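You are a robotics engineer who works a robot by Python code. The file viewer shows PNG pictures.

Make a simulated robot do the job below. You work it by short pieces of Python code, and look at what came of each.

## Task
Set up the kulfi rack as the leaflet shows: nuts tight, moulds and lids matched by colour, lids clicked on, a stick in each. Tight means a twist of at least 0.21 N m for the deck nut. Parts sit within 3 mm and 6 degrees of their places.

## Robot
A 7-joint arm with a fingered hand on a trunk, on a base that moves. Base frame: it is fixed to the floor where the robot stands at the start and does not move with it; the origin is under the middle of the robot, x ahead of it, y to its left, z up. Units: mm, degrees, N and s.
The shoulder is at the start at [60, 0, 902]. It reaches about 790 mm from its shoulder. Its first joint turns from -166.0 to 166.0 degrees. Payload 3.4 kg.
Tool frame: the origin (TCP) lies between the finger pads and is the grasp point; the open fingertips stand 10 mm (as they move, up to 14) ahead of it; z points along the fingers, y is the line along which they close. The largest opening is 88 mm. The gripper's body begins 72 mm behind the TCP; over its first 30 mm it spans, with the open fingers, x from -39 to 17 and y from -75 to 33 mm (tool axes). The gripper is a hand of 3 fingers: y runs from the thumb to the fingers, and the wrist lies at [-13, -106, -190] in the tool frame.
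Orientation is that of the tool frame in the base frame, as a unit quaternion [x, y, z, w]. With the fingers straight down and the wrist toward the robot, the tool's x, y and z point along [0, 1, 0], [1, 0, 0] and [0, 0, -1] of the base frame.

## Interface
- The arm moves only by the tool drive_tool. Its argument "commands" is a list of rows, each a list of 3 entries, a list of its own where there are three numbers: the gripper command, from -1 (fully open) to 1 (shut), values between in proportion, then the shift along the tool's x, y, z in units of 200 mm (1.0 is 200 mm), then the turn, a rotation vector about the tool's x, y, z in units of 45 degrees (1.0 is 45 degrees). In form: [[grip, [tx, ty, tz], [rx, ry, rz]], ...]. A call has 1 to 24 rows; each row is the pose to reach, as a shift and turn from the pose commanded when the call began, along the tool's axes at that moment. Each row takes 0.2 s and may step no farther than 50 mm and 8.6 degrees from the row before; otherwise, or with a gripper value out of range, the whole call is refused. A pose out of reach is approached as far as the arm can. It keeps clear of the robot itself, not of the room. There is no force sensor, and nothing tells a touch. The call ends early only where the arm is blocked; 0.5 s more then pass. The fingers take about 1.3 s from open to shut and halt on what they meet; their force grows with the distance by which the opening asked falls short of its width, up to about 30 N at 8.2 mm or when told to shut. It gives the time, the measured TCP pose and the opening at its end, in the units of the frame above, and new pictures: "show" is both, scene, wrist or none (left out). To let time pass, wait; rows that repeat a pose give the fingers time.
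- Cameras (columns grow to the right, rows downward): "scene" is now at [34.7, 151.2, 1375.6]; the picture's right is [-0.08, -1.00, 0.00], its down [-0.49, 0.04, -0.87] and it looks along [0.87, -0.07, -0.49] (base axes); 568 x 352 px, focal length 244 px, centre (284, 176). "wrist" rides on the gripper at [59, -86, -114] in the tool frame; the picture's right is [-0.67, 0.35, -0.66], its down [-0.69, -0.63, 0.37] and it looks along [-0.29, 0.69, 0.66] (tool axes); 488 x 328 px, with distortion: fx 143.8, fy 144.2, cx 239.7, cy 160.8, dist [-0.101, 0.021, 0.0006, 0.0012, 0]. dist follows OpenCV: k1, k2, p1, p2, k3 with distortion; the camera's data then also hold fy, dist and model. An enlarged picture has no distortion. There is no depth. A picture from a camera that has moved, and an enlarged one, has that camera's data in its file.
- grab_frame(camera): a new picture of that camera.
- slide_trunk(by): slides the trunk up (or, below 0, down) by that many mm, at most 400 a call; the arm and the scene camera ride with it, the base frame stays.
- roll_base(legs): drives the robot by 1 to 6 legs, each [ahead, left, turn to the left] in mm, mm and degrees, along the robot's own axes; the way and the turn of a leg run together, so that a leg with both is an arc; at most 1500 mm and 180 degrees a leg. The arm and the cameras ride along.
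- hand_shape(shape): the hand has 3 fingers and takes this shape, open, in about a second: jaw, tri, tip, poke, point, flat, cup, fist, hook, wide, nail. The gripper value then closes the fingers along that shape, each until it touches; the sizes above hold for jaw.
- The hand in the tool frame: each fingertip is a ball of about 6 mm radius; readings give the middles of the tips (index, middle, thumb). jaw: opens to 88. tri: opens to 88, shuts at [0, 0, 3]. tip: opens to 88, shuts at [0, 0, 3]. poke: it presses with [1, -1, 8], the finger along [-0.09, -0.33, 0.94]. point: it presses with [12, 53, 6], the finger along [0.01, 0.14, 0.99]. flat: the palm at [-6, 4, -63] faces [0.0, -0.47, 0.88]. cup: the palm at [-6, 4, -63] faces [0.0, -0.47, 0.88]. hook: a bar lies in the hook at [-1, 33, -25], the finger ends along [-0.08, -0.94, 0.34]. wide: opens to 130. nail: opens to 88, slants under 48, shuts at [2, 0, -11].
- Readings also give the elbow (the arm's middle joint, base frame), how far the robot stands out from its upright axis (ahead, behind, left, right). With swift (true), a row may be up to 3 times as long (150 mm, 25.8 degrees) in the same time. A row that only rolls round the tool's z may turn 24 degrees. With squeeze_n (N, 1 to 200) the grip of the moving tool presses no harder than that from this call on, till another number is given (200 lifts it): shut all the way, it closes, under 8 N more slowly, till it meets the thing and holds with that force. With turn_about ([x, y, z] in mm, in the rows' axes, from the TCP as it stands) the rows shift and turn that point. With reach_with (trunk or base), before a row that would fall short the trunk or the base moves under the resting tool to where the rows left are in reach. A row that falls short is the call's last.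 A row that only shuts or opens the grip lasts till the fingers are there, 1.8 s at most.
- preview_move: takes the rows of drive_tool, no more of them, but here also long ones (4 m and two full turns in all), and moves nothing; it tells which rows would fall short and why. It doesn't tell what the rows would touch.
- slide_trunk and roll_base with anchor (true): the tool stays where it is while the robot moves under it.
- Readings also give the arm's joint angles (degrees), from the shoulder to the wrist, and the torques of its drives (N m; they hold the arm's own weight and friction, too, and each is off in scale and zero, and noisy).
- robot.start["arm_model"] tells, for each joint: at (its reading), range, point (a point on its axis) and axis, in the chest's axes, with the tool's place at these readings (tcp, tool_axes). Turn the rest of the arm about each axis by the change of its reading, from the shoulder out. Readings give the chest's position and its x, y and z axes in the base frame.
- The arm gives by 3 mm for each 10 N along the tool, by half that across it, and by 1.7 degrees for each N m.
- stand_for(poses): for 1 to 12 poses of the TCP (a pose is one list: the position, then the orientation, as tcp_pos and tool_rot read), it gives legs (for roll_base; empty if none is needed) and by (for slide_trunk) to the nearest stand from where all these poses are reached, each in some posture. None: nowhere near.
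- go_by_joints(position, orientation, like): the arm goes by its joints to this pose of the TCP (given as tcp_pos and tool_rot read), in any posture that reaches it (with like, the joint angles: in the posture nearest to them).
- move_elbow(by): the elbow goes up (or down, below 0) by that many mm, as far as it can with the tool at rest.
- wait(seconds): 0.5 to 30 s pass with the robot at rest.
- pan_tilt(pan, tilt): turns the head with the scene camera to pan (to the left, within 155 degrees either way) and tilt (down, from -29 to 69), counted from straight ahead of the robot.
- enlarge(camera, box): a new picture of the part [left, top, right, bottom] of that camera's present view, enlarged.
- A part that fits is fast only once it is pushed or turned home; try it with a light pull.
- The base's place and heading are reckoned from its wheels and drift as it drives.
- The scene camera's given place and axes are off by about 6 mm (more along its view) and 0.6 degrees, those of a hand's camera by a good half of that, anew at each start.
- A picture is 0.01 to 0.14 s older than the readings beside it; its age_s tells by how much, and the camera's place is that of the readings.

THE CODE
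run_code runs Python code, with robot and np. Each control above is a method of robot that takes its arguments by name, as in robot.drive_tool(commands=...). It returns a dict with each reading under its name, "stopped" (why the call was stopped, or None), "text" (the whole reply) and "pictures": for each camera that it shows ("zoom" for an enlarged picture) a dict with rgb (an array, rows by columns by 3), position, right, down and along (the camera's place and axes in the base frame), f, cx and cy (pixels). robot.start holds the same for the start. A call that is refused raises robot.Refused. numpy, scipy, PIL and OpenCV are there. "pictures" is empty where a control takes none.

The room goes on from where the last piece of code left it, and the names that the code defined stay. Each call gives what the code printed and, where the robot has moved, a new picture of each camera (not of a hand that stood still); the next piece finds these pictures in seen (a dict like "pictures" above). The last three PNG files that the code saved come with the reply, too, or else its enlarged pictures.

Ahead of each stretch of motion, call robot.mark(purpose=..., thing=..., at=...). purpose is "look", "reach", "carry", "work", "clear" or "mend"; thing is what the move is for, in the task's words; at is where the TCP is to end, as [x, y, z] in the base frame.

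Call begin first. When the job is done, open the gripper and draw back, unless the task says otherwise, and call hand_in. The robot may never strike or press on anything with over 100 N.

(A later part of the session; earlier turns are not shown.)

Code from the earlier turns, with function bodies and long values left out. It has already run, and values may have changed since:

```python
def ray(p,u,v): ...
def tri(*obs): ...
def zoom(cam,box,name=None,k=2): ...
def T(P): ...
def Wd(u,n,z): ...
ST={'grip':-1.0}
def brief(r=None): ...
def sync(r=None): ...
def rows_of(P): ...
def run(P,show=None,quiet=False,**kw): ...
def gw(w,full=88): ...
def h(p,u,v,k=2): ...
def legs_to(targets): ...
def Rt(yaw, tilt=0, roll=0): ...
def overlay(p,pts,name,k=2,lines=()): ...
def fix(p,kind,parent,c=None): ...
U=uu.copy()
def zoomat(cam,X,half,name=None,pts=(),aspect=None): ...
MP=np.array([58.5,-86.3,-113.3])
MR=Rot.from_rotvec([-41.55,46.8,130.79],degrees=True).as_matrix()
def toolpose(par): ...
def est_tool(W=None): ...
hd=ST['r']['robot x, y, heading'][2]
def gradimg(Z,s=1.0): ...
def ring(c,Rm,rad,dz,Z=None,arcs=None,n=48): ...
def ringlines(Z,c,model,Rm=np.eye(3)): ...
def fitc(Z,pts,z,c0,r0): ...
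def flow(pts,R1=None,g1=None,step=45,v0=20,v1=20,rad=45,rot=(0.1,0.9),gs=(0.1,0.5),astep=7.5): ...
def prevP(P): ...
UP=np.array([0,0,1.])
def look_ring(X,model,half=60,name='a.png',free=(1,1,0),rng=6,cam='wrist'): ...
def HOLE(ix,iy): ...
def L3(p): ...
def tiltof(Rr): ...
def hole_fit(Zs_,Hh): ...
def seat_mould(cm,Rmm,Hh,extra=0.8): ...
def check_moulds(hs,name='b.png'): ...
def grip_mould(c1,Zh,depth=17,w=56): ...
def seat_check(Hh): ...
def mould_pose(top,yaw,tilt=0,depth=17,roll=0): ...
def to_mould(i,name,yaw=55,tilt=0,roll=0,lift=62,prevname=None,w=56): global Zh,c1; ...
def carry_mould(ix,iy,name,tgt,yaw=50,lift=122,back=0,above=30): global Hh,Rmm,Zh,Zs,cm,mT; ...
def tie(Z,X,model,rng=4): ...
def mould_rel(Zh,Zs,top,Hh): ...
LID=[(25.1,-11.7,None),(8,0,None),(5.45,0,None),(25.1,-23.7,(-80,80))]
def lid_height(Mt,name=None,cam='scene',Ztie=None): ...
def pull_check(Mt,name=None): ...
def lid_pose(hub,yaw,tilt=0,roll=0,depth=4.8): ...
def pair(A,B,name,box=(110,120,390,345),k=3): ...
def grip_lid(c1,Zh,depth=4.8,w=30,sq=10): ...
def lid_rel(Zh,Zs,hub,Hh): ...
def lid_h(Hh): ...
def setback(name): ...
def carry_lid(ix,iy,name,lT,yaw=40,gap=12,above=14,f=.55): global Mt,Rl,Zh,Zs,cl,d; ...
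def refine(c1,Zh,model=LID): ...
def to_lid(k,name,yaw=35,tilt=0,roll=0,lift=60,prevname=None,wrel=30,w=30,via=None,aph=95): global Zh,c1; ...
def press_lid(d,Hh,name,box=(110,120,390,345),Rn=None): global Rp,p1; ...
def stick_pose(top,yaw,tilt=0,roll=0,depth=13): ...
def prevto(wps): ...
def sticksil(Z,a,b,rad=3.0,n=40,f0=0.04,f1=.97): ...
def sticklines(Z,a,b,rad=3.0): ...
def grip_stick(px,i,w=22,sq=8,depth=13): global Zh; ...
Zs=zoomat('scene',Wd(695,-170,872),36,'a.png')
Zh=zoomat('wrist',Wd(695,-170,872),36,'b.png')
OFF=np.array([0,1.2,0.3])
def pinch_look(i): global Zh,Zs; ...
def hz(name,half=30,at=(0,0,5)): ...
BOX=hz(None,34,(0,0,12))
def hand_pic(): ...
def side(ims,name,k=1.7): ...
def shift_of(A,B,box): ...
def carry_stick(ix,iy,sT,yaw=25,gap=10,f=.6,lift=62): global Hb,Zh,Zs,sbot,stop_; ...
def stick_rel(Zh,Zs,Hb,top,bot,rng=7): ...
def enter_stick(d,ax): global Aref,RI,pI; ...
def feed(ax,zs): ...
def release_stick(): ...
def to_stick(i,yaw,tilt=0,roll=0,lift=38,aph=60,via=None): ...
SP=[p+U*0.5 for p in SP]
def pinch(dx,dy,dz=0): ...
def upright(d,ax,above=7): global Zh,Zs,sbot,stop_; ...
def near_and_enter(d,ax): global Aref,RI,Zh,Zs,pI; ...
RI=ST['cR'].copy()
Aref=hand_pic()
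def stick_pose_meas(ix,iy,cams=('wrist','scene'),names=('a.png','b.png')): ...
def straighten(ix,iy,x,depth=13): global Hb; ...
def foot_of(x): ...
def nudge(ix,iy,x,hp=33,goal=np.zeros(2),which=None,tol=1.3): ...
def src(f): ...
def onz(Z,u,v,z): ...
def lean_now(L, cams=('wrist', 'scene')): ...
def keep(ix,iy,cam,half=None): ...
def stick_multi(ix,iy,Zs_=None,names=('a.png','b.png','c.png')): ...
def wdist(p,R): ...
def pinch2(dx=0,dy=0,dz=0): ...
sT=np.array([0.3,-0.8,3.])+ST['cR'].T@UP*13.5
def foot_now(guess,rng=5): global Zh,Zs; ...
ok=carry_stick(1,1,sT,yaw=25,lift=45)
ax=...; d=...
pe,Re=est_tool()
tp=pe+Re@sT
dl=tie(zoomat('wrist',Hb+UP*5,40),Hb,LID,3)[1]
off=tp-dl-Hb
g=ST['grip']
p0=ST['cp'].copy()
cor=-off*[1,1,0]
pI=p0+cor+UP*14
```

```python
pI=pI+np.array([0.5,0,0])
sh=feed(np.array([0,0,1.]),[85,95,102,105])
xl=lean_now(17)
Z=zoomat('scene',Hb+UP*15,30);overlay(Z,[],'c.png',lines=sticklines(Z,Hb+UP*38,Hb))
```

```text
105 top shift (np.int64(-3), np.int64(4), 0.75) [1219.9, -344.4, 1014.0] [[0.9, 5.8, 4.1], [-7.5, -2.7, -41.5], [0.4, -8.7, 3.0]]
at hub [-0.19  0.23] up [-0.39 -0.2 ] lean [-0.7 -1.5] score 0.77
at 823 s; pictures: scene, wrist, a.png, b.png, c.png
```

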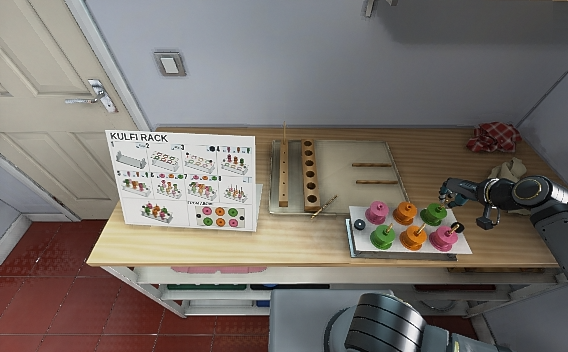

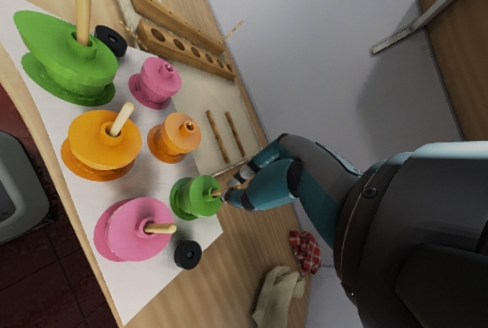

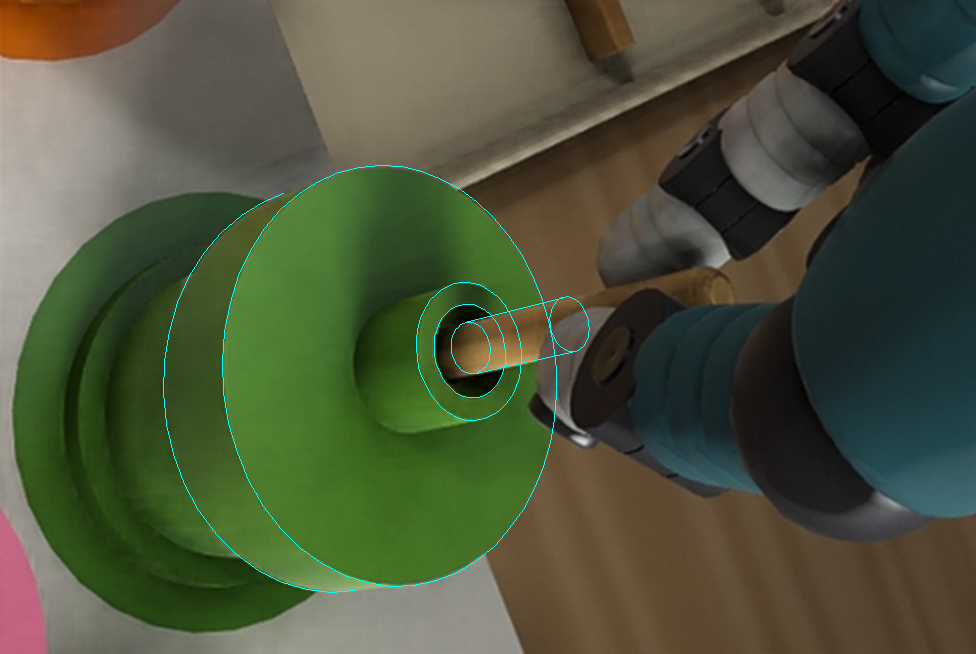

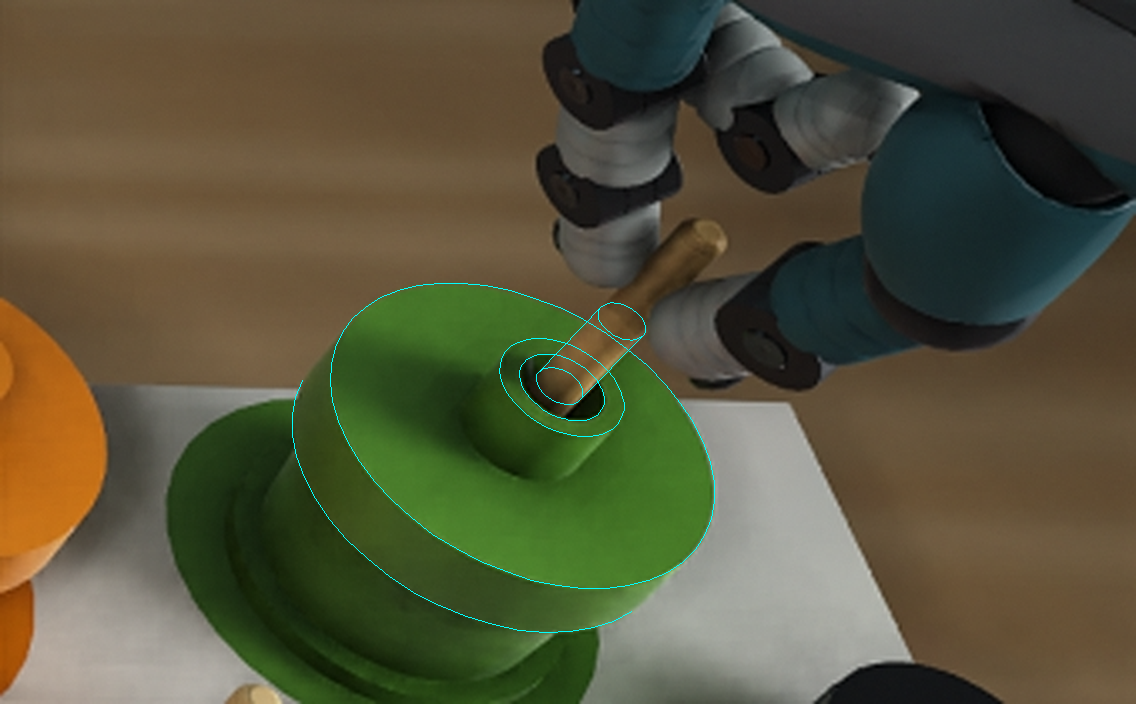

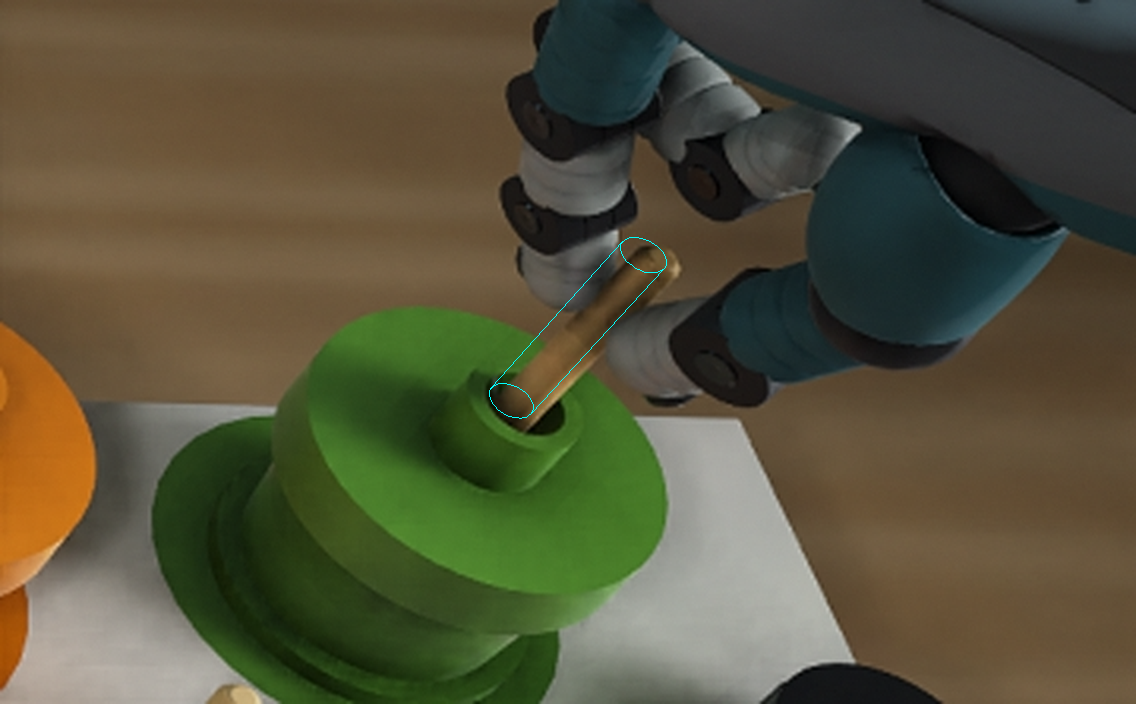

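```python
release_stick()
keep(1,1,'wrist');keep(1,1,'scene');xBR=stick_multi(1,1,names=('a.png',None))
keep(0,-1,'wrist',62);keep(1,-1,'wrist',62);keep(0,-1,'scene');keep(-1,-1,'scene');keep(-1,-1,'wrist',70)
xFM=stick_multi(0,-1,names=(None,'b.png'));xFR=stick_multi(1,-1,names=('c.png',));xFL=stick_multi(-1,-1,names=())
```

```text
(1, 1) wrist [ 2.6 -1.2  0. ] 0.68
(1, 1) scene [ 1.6 -0.9  0. ] 0.67
(1, 1) at hub [-0.3  0.3] top [ 0.  -0.3] height 39.0 lean [ 0.5 -1. ] foot [-1.3  2.1] score 0.74
(0, -1) wrist [ 1.6 -0.   0. ] 0.68
(1, -1) wrist [1.2 0.9 0. ] 0.69
(0, -1) scene [0.4 0.  0. ] 0.74
(-1, -1) scene [ 0.2 -0.3  0. ] 0.68
(-1, -1) wrist [ 2.  -0.4  0. ] 0.58
(0, -1) at hub [0.1 0.7] top [0.6 2.1] height 39.0 lean [0.9 2. ] foot [-1.5 -3. ] score 0.9
(1, -1) at hub [ 0.3 -0.1] top [-0.4 -0.3] height 39.6 lean [-1.  -0.3] foot [2.1 0.4] score 0.89
(-1, -1) at hub [ 0.2 -0.2] top [ 0.3 -0.2] height 39.3 lean [0. 0.] foot [ 0.2 -0.2] score 0.73
at 825 s; pictures: scene, wrist, a.png, b.png, c.png
```

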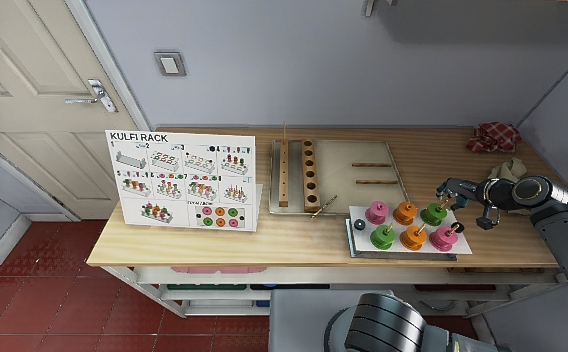

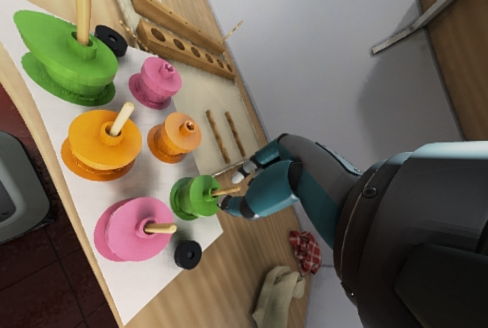

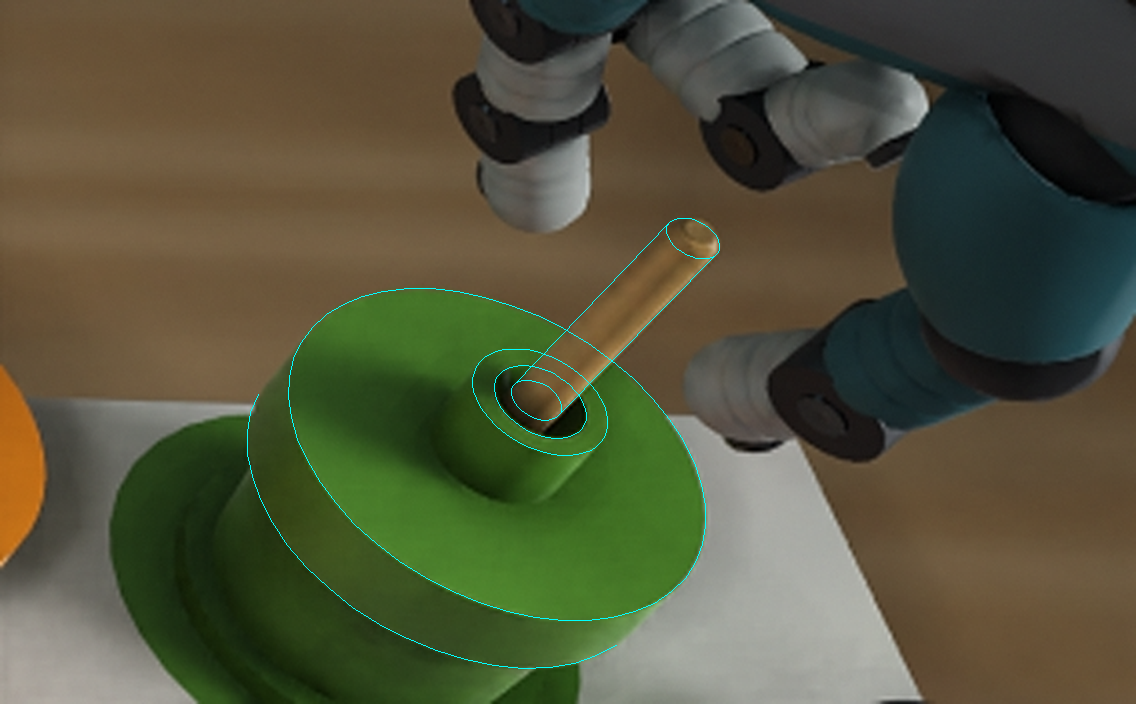

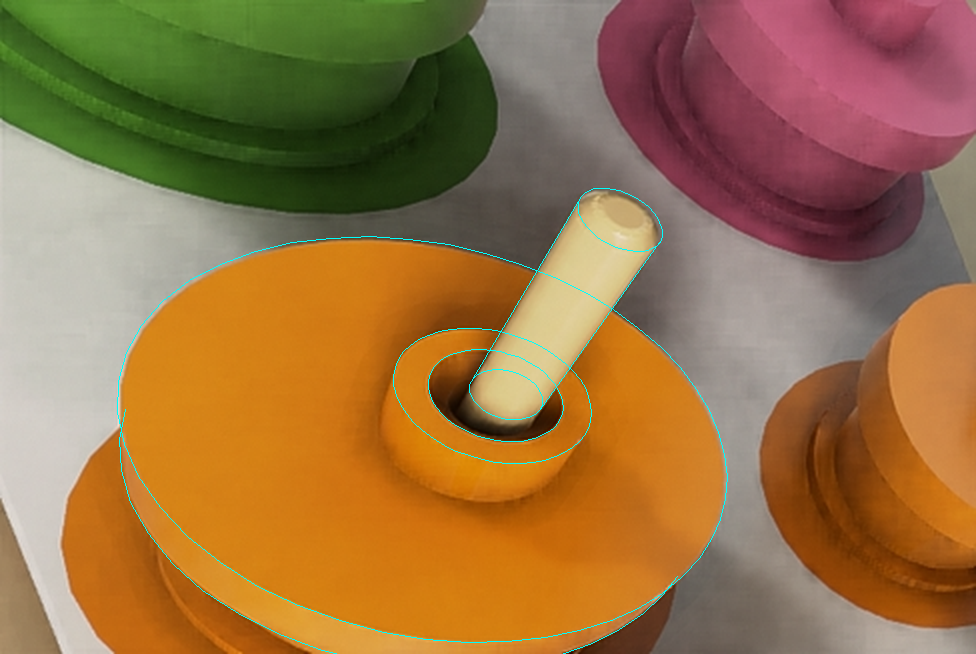

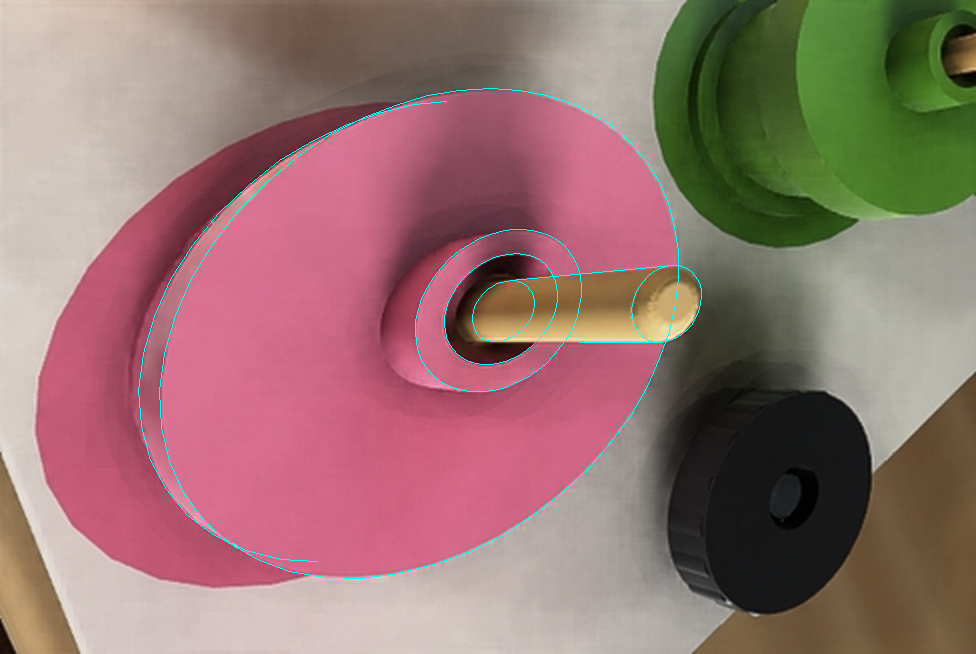

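```python
Cf=Wd(700,-180,877)
Fs=zoomat('scene',Cf,40,'a.png');Fw=zoomat('wrist',Cf,45,'b.png')
Fs2=zoomat('scene',Wd(665,-148,880),14,'c.png')
```

```text
at 825 s; pictures: a.png, b.png, c.png
```

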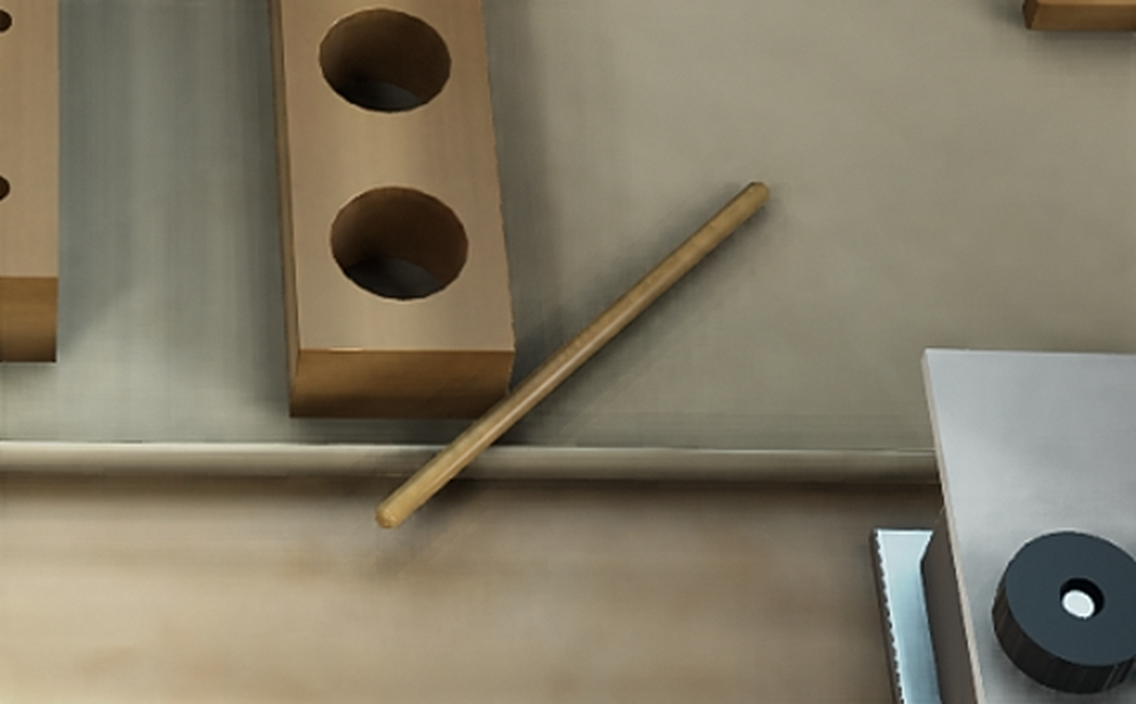

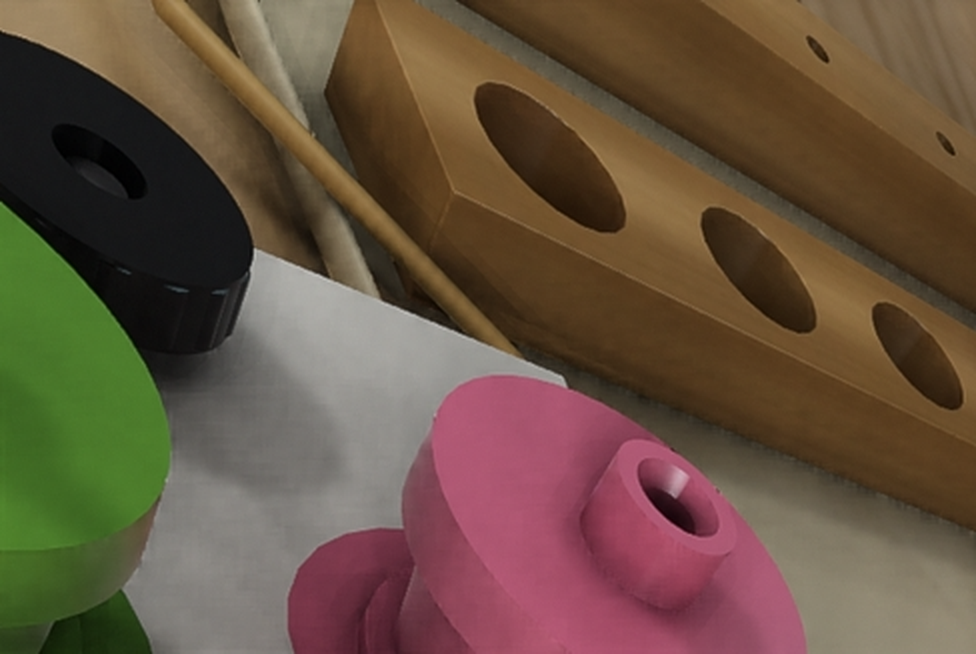

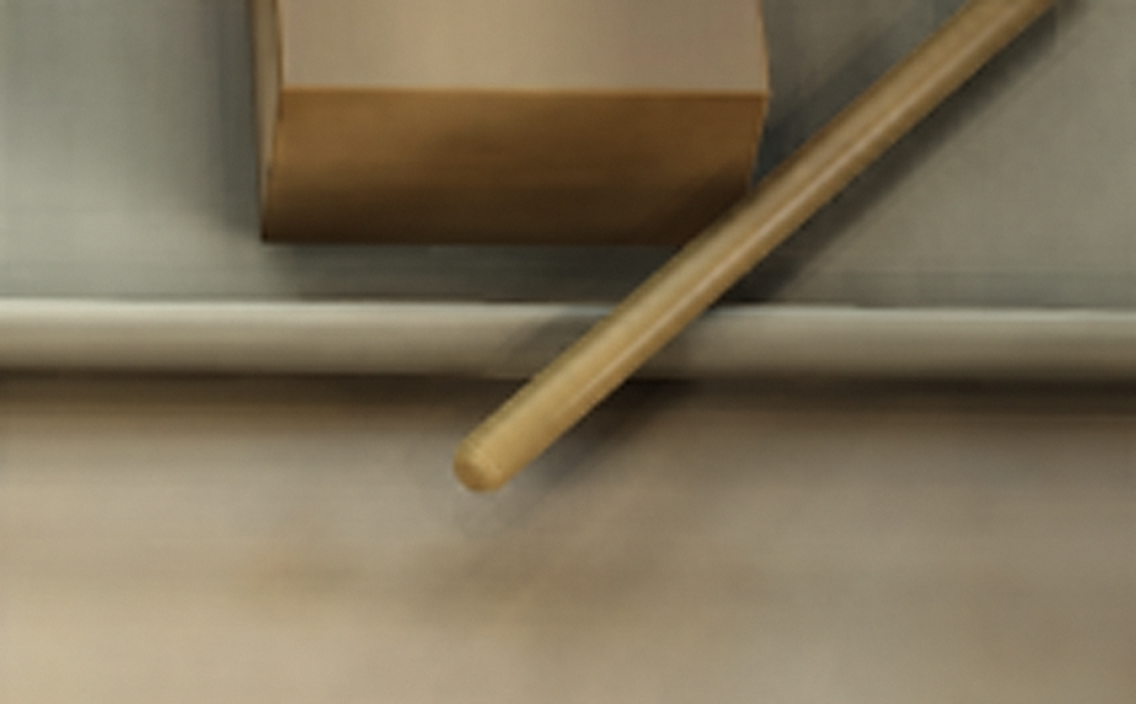

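```python
X,e=tri(h(Fs,386,518),h(Fw,163,2));print('raised end',T(X).round(1),e)
Xc,e=tri(h(Fs,514,351),h(Fw,455,191));print('block top front right',T(Xc).round(1),e)
Xl,e=tri(h(Fs,300,348),h(Fw,374,-8));print('block top front left',T(Xl).round(1),e)
Xb,e=tri(h(Fs,290,416),h(Fw,326,92));print('block bottom front left',T(Xb).round(1),e)
lo=onz(Fs,761,190,869);print('low end',T(lo).round(1))
o,dr=ray(*h(Fs,384,520))
for z in (880,884,888,892,896):
    Xr=onz(Fs,384,520,z);print(z,T(Xr).round(1),round(np.linalg.norm(Xr-lo),1))
for z in (874,877,880,883): print('rim',z,T(onz(Fs,300,458,z)).round(1),T(onz(Fs,700,463,z)).round(1))
# rim top by intersecting the two cameras' planes
def plane(Z,a,b):
    o,d1=ray(*h(Z,*a));_,d2=ray(*h(Z,*b));n=np.cross(d1,d2);return n/np.linalg.norm(n),o
def cut(pl,Z,u,v):
    o,d=ray(*h(Z,u,v));return o+d*((pl[1]-o)@pl[0])/(d@pl[0])
pl=plane(Fs,(300,460),(700,465));print('rim centre',T(cut(pl,Fw,352,275)).round(1),T(cut(pl,Fw,240,12)).round(1))
pl=plane(Fs,(386,518),(761,190));print('stick pts',[T(cut(pl,Fw,*q)).round(1) for q in ((175,15),(330,178),(495,343))])
```

```text
raised end [ 653.8 -134.6  879.4] [0.1, 0.1]
block top front right [ 684.4 -170.6  893.1] [0.2, 0.2]
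block top front left [ 635.8 -173.1  890.5] [0.3, 0.3]
block bottom front left [ 635.2 -171.2  864. ] [0.2, 0.2]
low end [ 753.9 -232.9  869. ]
880 [ 653.2 -133.9  880. ] 141.6
884 [ 652.7 -131.6  884. ] 144.0
888 [ 652.2 -129.2  888. ] 146.5
892 [ 651.7 -126.9  892. ] 149.0
896 [ 651.1 -124.6  896. ] 151.7
rim 874 [ 635.9 -153.5  874. ] [ 727.7 -152.5  874. ]
rim 877 [ 635.5 -151.7  877. ] [ 726.9 -150.7  877. ]
rim 880 [ 635.2 -149.9  880. ] [ 726.2 -148.9  880. ]
rim 883 [ 634.9 -148.1  883. ] [ 725.5 -147.   883. ]
rim centre [ 713.7 -143.   889. ] [ 628.  -157.6  866.6]
stick pts [array([ 654.9, -136.1,  878.9]), array([ 674.7, -155.9,  875.8]), array([ 699.6, -179.8,  874.3])]
at 825 s; pictures: none, as the robot has not moved
```

```python
FE=Wd(652.8,-132.2,883);FL_=Wd(753.9,-232.9,869)
for (i,yaw,tilt,roll) in [(5,45,6,-22),(5,40,8,-18),(5,35,8,-15),(5,30,10,-12),(5,50,5,-27),(5,30,8,-20)]:
    pg,Rg=stick_pose(SP[i],yaw,tilt,roll);pg=pg+OFF;p0=ST['cp'].copy()
    P=flow([p0+UP*38,pg+UP*60,pg+UP*20,pg],Rg,gw(18),v0=16,v1=8,rad=[14,25,5],rot=(.15,.78),gs=(.2,0))
    t=robot.preview_move(commands=rows_of(P[:22]+[(pg+UP*30,Rg,gw(18)),(pg+UP*55,Rg,gw(18))]))['text']
    w=pg+Rg@np.array([-13,-106,-190.]);Rb=Rt(hd+25,tilt,roll);pb=HOLE(0,1)+UP*79
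    print((i,yaw,tilt,roll),round(wdist(pg,Rg)),round(wdist(pg+UP*50,Rg)),'wrist',T(w).round(),'cam',T(pg+Rg@MP).round(),'| BM cam',T(pb+Rb@MP).round(),t[:100].split('\n')[0])
```

```text
(5, 45, 6, -22) 557 564 wrist [ 612. -332. 1168.] cam [ 564. -326. 1073.] | BM cam [ 871.   18. 1086.] would fall short: row 15, 16, 17, 18, 19 (row 15: joint 1 at its end (1 is at the shoulder); short b
(5, 40, 8, -18) 557 564 wrist [ 615. -332. 1167.] cam [ 560. -328. 1076.] | BM cam [ 878.   18. 1089.] would fall short: row 15, 16, 17, 18, 19 (row 15: joint 1 at its end (1 is at the shoulder); short b
(5, 35, 8, -15) 559 566 wrist [ 611. -334. 1170.] cam [ 553. -332. 1081.] | BM cam [ 883.   17. 1094.] would fall short: row 15, 16, 17, 18, 19 (row 15: joint 1 at its end (1 is at the shoulder); short b
(5, 30, 10, -12) 555 562 wrist [ 612. -330. 1167.] cam [ 548. -333. 1081.] | BM cam [ 889.   18. 1095.] would fall short: row 15, 16, 17, 18, 19 (row 15: joint 1 at its end (1 is at the shoulder); short b
(5, 50, 5, -27) 552 559 wrist [ 610. -326. 1164.] cam [ 570. -322. 1066.] | BM cam [ 864.   19. 1079.] would fall short: row 15, 16, 17, 18, 19 (row 15: joint 1 at its end (1 is at the shoulder); short b
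(5, 30, 8, -20) 554 560 wrist [ 586. -322. 1166.] cam [ 534. -330. 1073.] | BM cam [ 875.   19. 1086.] would fall short: row 15, 16, 17, 18, 19 (row 15: joint 1 at its end (1 is at the shoulder); short b
at 825 s; pictures: scene, wrist
```

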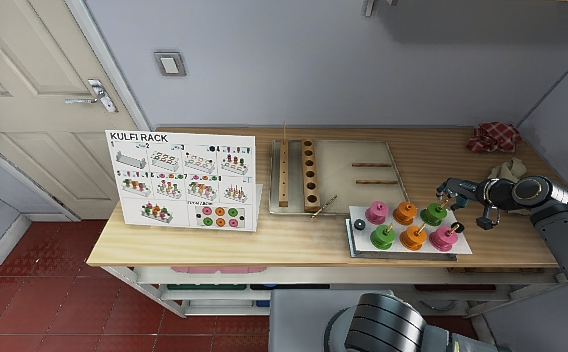

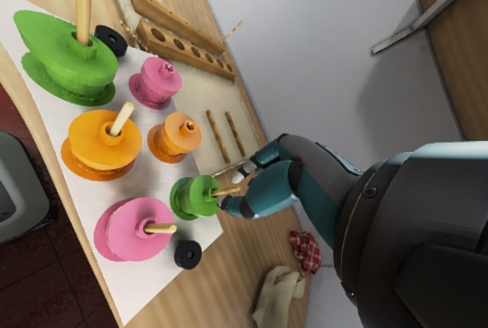

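```python
SP[5]=SP[4]+(Wd(0.2,-50.5,0)-Wd(0,0,0));SP[5][2]=1009.2
pg,Rg=stick_pose(SP[5],28,4,-18);pg=pg+OFF;p0=ST['cp'].copy()
x,y,hdd=ST['r']['robot x, y, heading'];b=T([x,y,0]);print(b,hdd)
legs=legs_to([(b[0]-150,b[1],hdd)]);print(legs)
pa=pg+UP*50+150*U
P=flow([p0+UP*40,pa],Rg,gw(18),v0=16,v1=20,rad=[14],rot=(.15,.9),gs=(.2,0))
t=robot.preview_move(commands=rows_of(P))['text'];print(t[:200],len(P),round(wdist(pa,Rg)))
if 'every row' in t:
    robot.mark(purpose='reach',thing='stick',at=L3(pg-OFF))
    run(P)
    r=robot.roll_base(legs=legs);sync(r);brief();print(r['robot x, y, heading'],T(list(r['robot x, y, heading'][:2])+[0]),r['chest position'])
    Zh=zoomat('wrist',SP[5]-UP*40,45);Zs=zoomat('scene',SP[5]-UP*50,40)
    for Z_,nm in((Zh,'a.png'),(Zs,'b.png')): overlay(Z_,[],nm,lines=sticklines(Z_,SP[5],SP[5]-UP*107))
```

```text
[723.37 273.52   0.  ] 79.1
[[0.6, 150.0, 0.0]]
every row is in reach
fingertips at the last pose, as now bent (base frame): [[1002.0, 75.0, 1047.0], [1002.0, 52.0, 1089.0], [1012.0, 43.0, 1046.0]] 12 559
t 828.8 tcp [1007.2, 59.2, 1049.7] tab [ 716.03 -461.82 1049.7 ] w 18.9 stop None J [-158.2, -67.3, -116.0, 41.8, -63.9, 47.3, -15.4]
["joints allow a turn about the tool's z of: [50.0, -10.0]"]
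t 830.4 tcp [860.8, 87.6, 1049.8] tab [ 566.9  -461.39 1049.8 ] w 18.9 stop None J [-158.2, -67.3, -116.0, 42.0, -63.9, 47.3, -15.2]
[728.9, -636.8, 78.9] [577.48 274.84   0.  ] [727.2, -634.3, 1115.3]
at 830 s; pictures: scene, wrist, a.png, b.png
```

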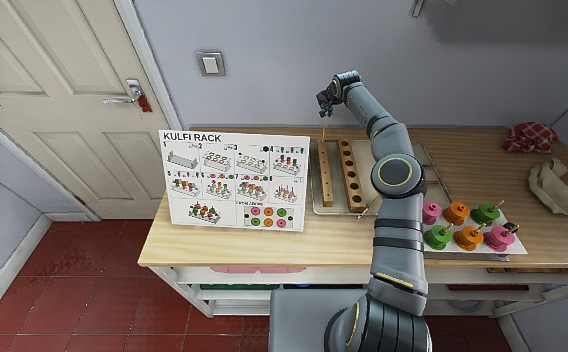

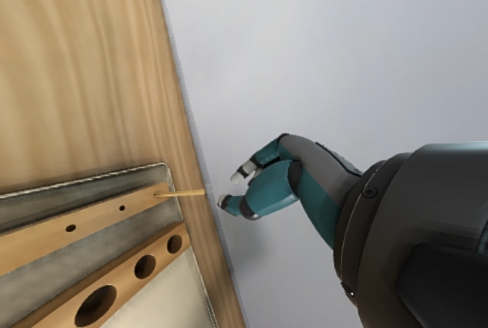

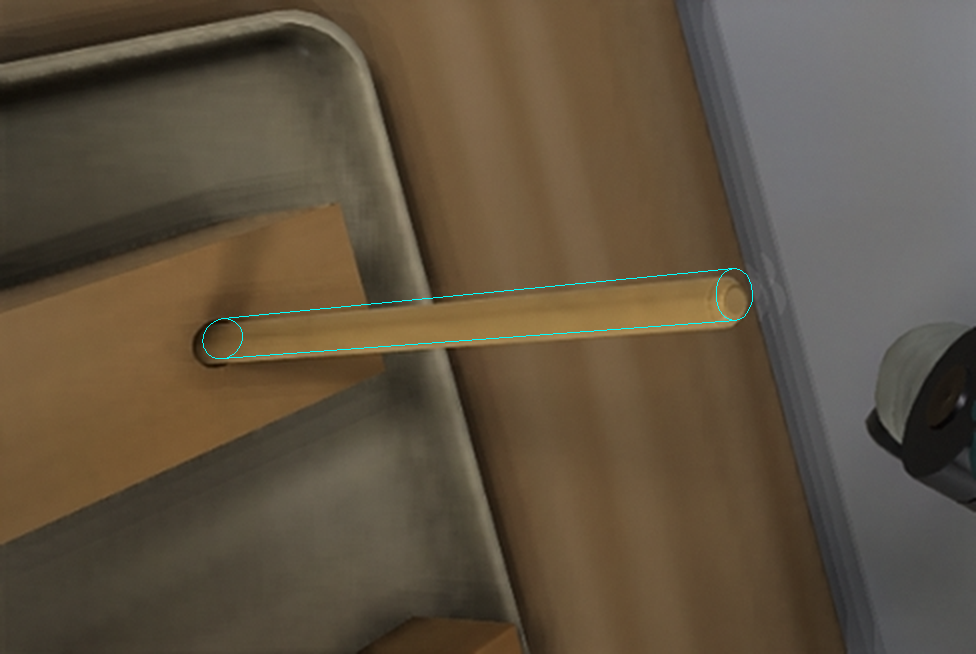

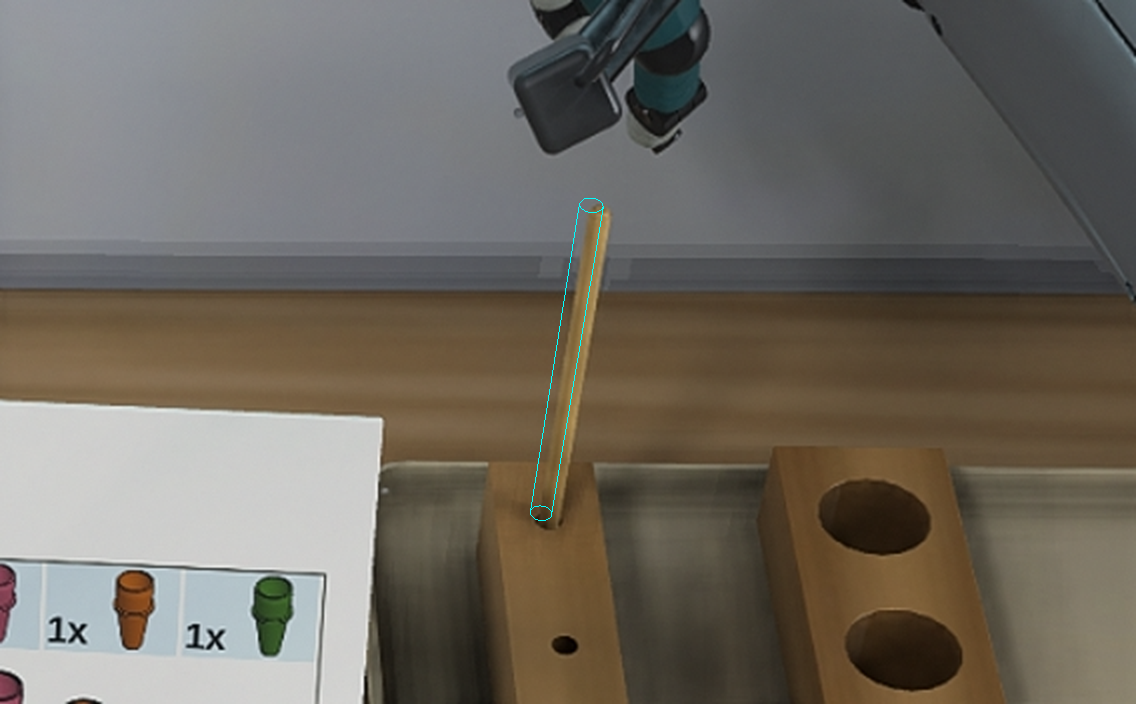

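```python
X=onz(Zh,731,301,1009.2);print(T(X),T(SP[5]));SP[5]=X
Zprev=Zh
pg,Rg=stick_pose(SP[5],28,4,-18);pg=pg+OFF*0.5+np.array([0.5,0,0.5])
P=flow([pg+UP*22,pg],Rg,gw(14),v0=14,v1=8,rad=[10],rot=(0,.6),gs=(.6,0))
run(P);print(ST['r']['fingertips'],ST['cp']-est_tool()[0]);pinch_look(5)
```

```text
[ 566.98 -459.89 1009.2 ] [ 566.45 -460.69 1009.2 ]
t 831.5 tcp [861.8, 85.4, 999.1] tab [ 568.3  -459.42  999.1 ] w 10.9 stop None J [-155.9, -69.8, -118.7, 48.5, -66.7, 40.5, -10.5]
["joints allow a turn about the tool's z of: [50.0, -10.0]"]
[[0.8, 13.1, 3.7], [-7.2, -3.2, -39.0], [-0.3, -13.5, 3.3]] [-0.61  0.7   1.07]
[-0.11 -1.52  2.1 ]
at 832 s; pictures: scene, wrist, a.png, b.png
```

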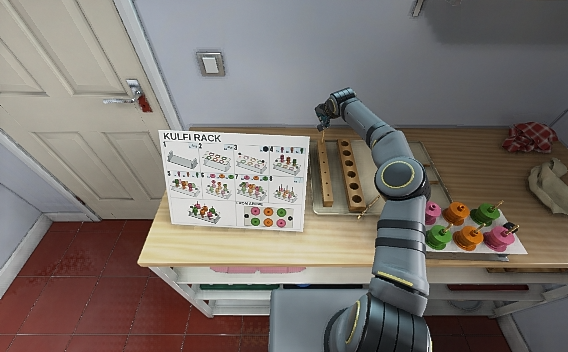

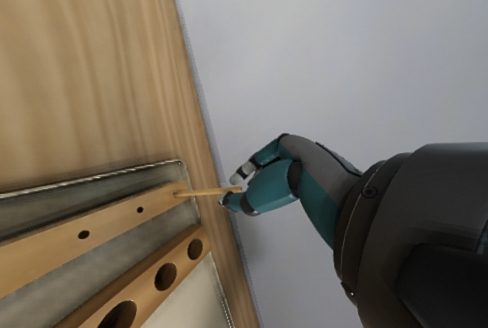

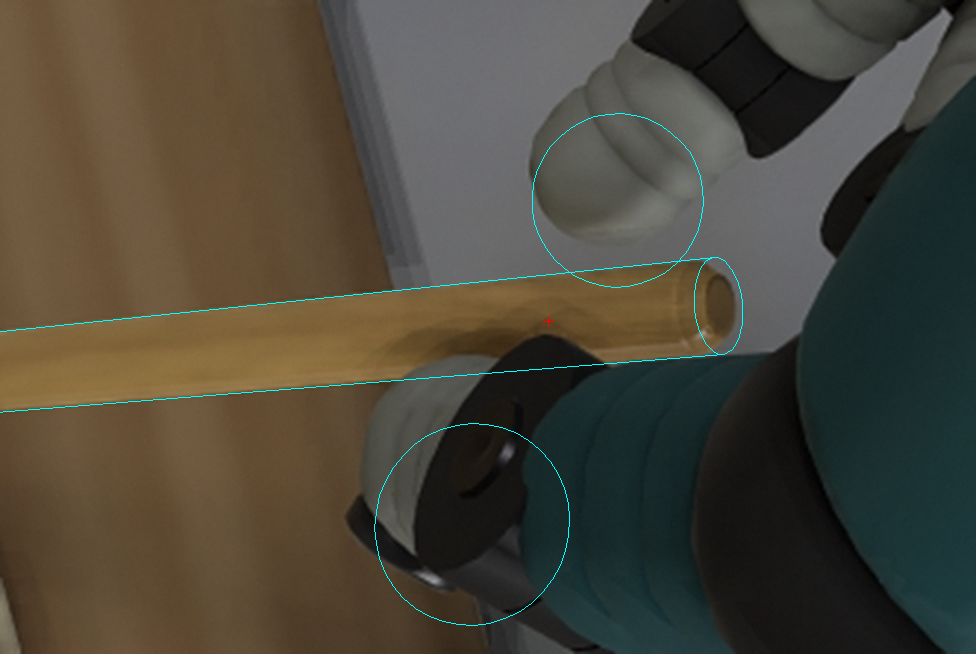

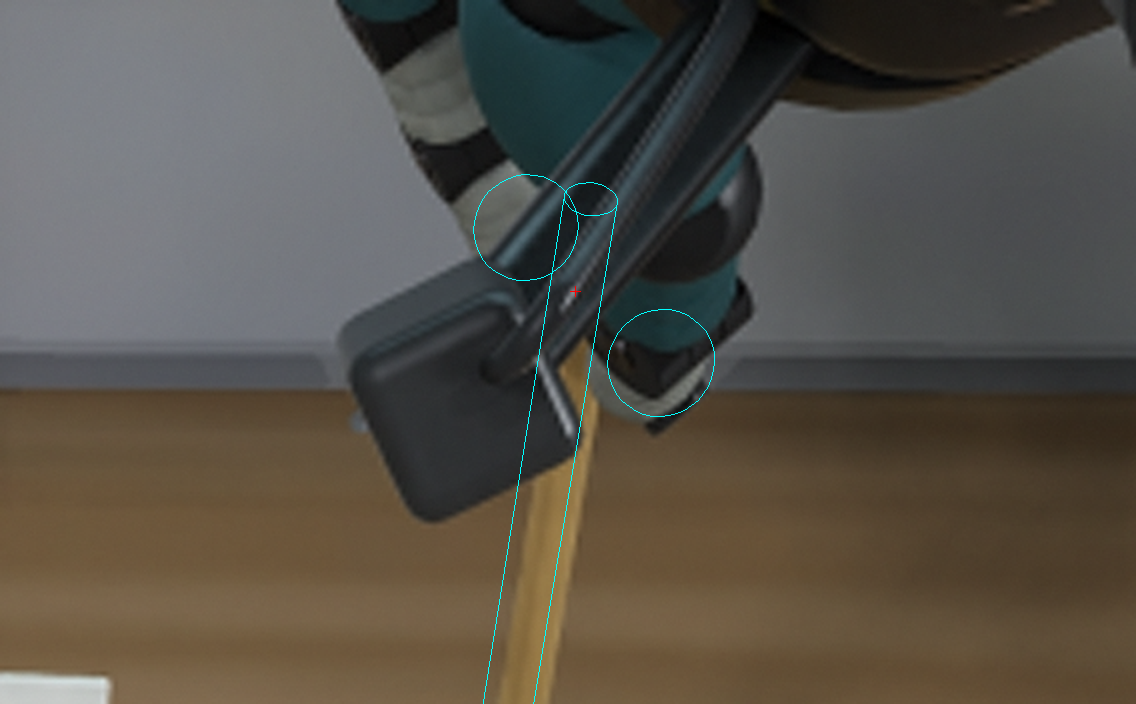

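```python
pinch2()
```

```text
7.5 [[1.4, 4.0, 2.1], [-6.6, -2.9, -44.6], [0.1, -5.0, 1.5]]
[[1.4, 4.0, 2.1], [-7.7, -3.1, -46.7], [0.1, -5.0, 1.5]]
vs good (np.int64(3), np.int64(-9), 0.33) (np.int64(3), np.int64(-10), 0.32)
at 834 s; pictures: scene, wrist, a.png
```

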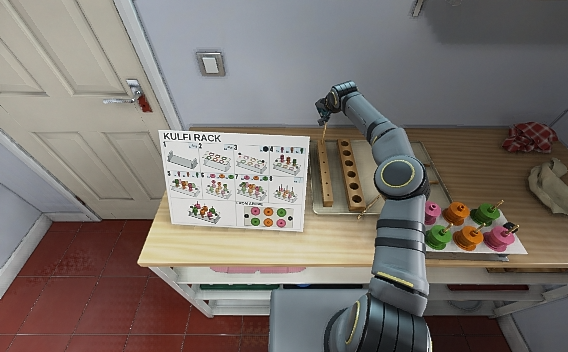

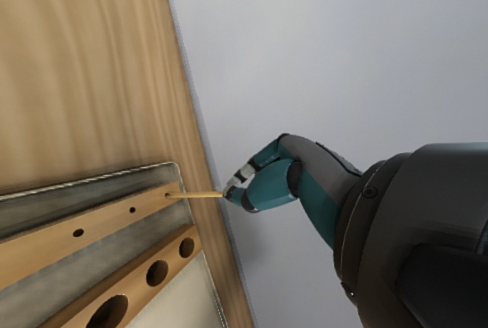

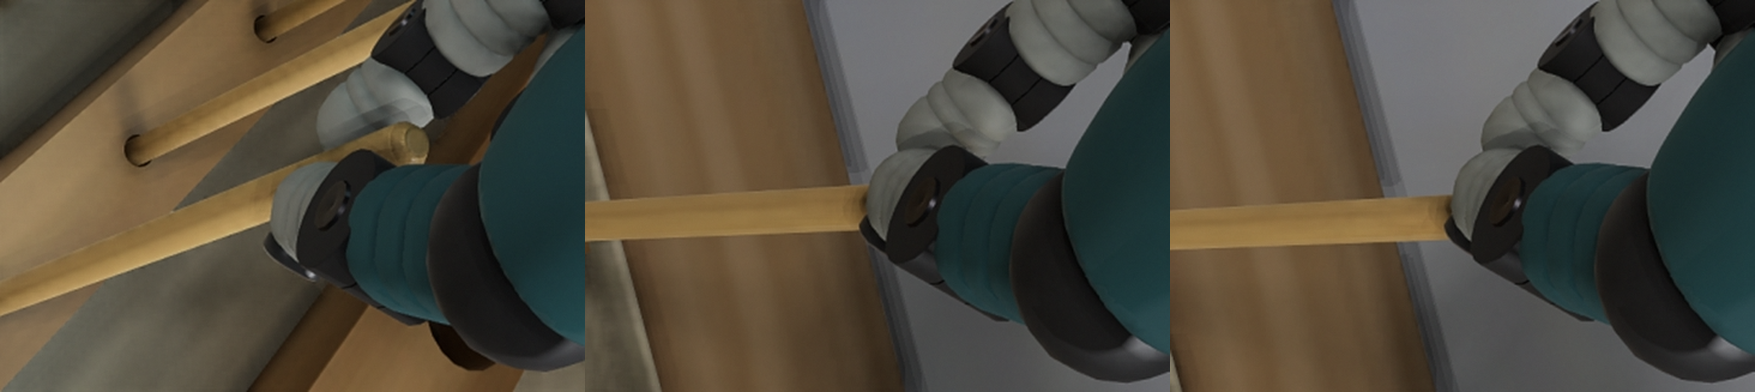

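```python
Zh=zoomat('wrist',SP[5]-UP*40,45);Zs=zoomat('scene',SP[5]-UP*45,34)
for Z_,nm in((Zh,'a.png'),(Zs,'b.png')): overlay(Z_,[],nm,lines=sticklines(Z_,SP[5],SP[5]-UP*107))
```

```text
at 834 s; pictures: a.png, b.png
```

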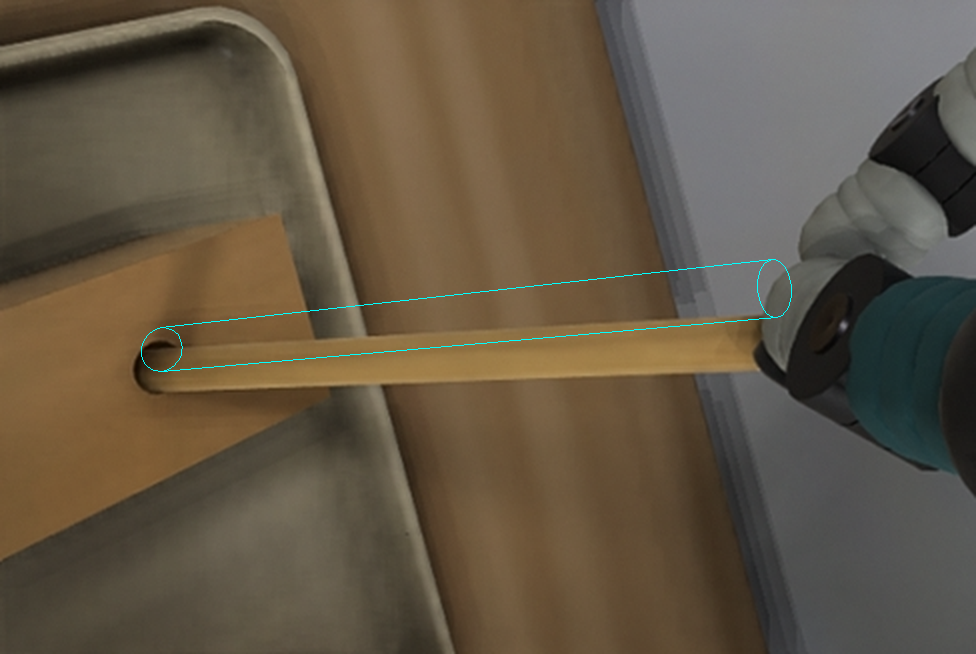

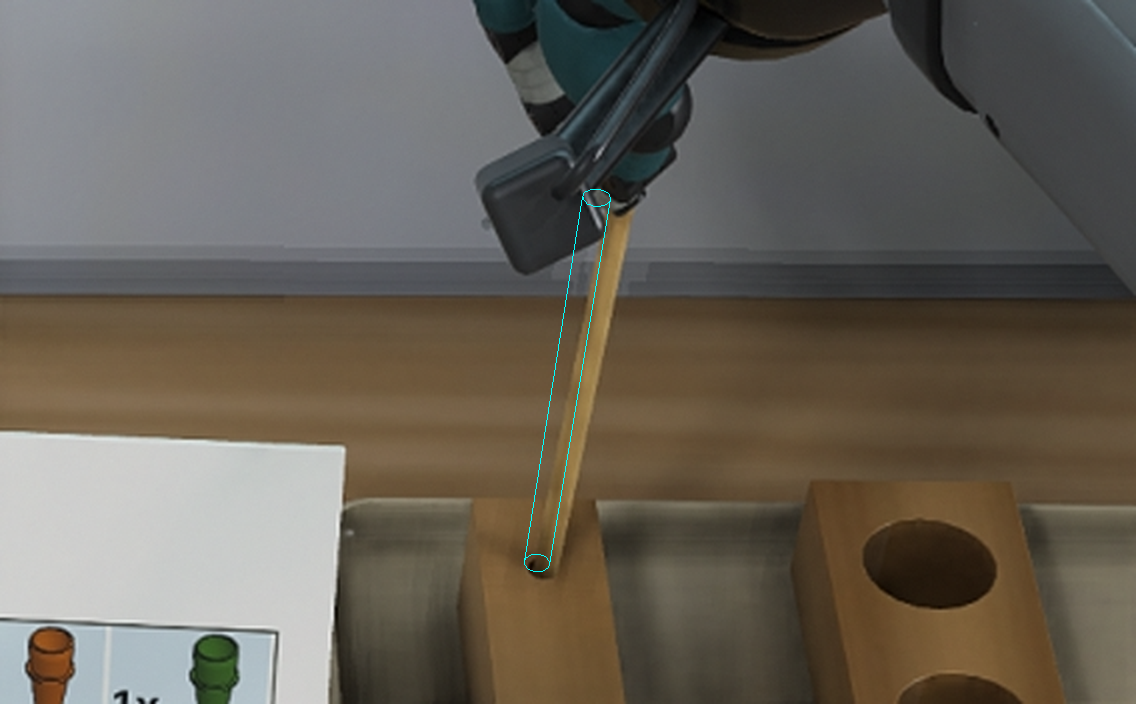

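```python
par=robot.grab_frame(camera='wrist')['pictures']['wrist'];z=zoom('wrist',BOX);ZB=fix(z,'wrist',par);ZB['raw']=(z,'wrist',par);print(BOX,z['rgb'].shape)
def toolplane(Z,a,b,k=2):
    p,R=toolpose(Z['raw'][2]);o,d1=ray(*h(Z,*a,k=k));_,d2=ray(*h(Z,*b,k=k));n=R.T@np.cross(d1,d2);n/=np.linalg.norm(n);return n,R.T@(o-p)
def xat(pl,y,z=3.): n,o=pl;return o[0]-(n[1]*(y-o[1])+n[2]*(z-o[2]))/n[0]
for nm,a,b,k,y in (('good',(0,497),(685,240),2,-0.8),('s3 closed',(0,299),(408,153),1.2,-1.8),('s3 lifted',(0,294),(408,152),1.2,-1.5),('s4 closed',(0,257),(409,160),1.2,-1.5),('s4 lifted',(0,257),(411,157),1.2,-0.9),('missed',(0,220),(270,207),1.2,-0.5)):
    pl=toolplane(ZB,a,b,k);print(nm,'x at y_mid',round(xat(pl,y),2),'x at y=-1',round(xat(pl,-1),2),pl[0].round(2))
print(MP,MR)
```

```text
[191, 168, 259, 214] (327, 488, 3)
good x at y_mid 1.4 x at y=-1 1.54 [-0.82 -0.57  0.  ]
s3 closed x at y_mid 1.13 x at y=-1 0.56 [-0.82 -0.58  0.01]
s3 lifted x at y_mid 1.16 x at y=-1 0.81 [-0.81 -0.58  0.01]
s4 closed x at y_mid 1.21 x at y=-1 0.79 [-0.76 -0.64  0.08]
s4 lifted x at y_mid 1.04 x at y=-1 1.12 [-0.77 -0.64  0.08]
missed x at y_mid -4.81 x at y=-1 -4.24 [-0.64 -0.74  0.18]
[  58.5  -86.3 -113.3] [[-0.67 -0.69 -0.29]
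 [ 0.35 -0.63  0.69]
 [-0.66  0.37  0.66]]
at 834 s; pictures: 1576_zoom.png
```

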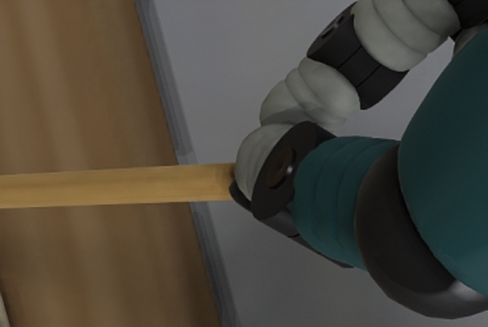

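```python
robot.mark(purpose='mend',thing='stick',at=L3(ST['cp']-UP*20+U*5))
xt=ST['cR'][:,0].copy();xt[2]=0;xt/=np.linalg.norm(xt)
p1=ST['cp']+UP*3-xt*2
run([(p1,ST['cR'],gw(16)),(p1-xt*2.5,ST['cR'],gw(16))]);print(ST['r']['fingertips'])
Zh=zoomat('wrist',SP[5]-UP*40,45);Zs=zoomat('scene',SP[5]-UP*45,34)
for Z_,nm in((Zh,'a.png'),(Zs,'b.png')): overlay(Z_,[],nm,lines=sticklines(Z_,SP[5],SP[5]-UP*107))
```

```text
t 834.9 tcp [866.6, 88.1, 1022.8] tab [ 572.49 -463.   1022.8 ] w 17.5 stop None J [-156.9, -69.3, -116.7, 44.3, -65.1, 44.0, -14.0]
["joints allow a turn about the tool's z of: [50.0, -10.0]"]
[[-0.4, 14.4, 3.2], [-6.9, -2.9, -41.9], [-0.2, -14.2, 2.0]]
at 835 s; pictures: scene, wrist, a.png, b.png
```

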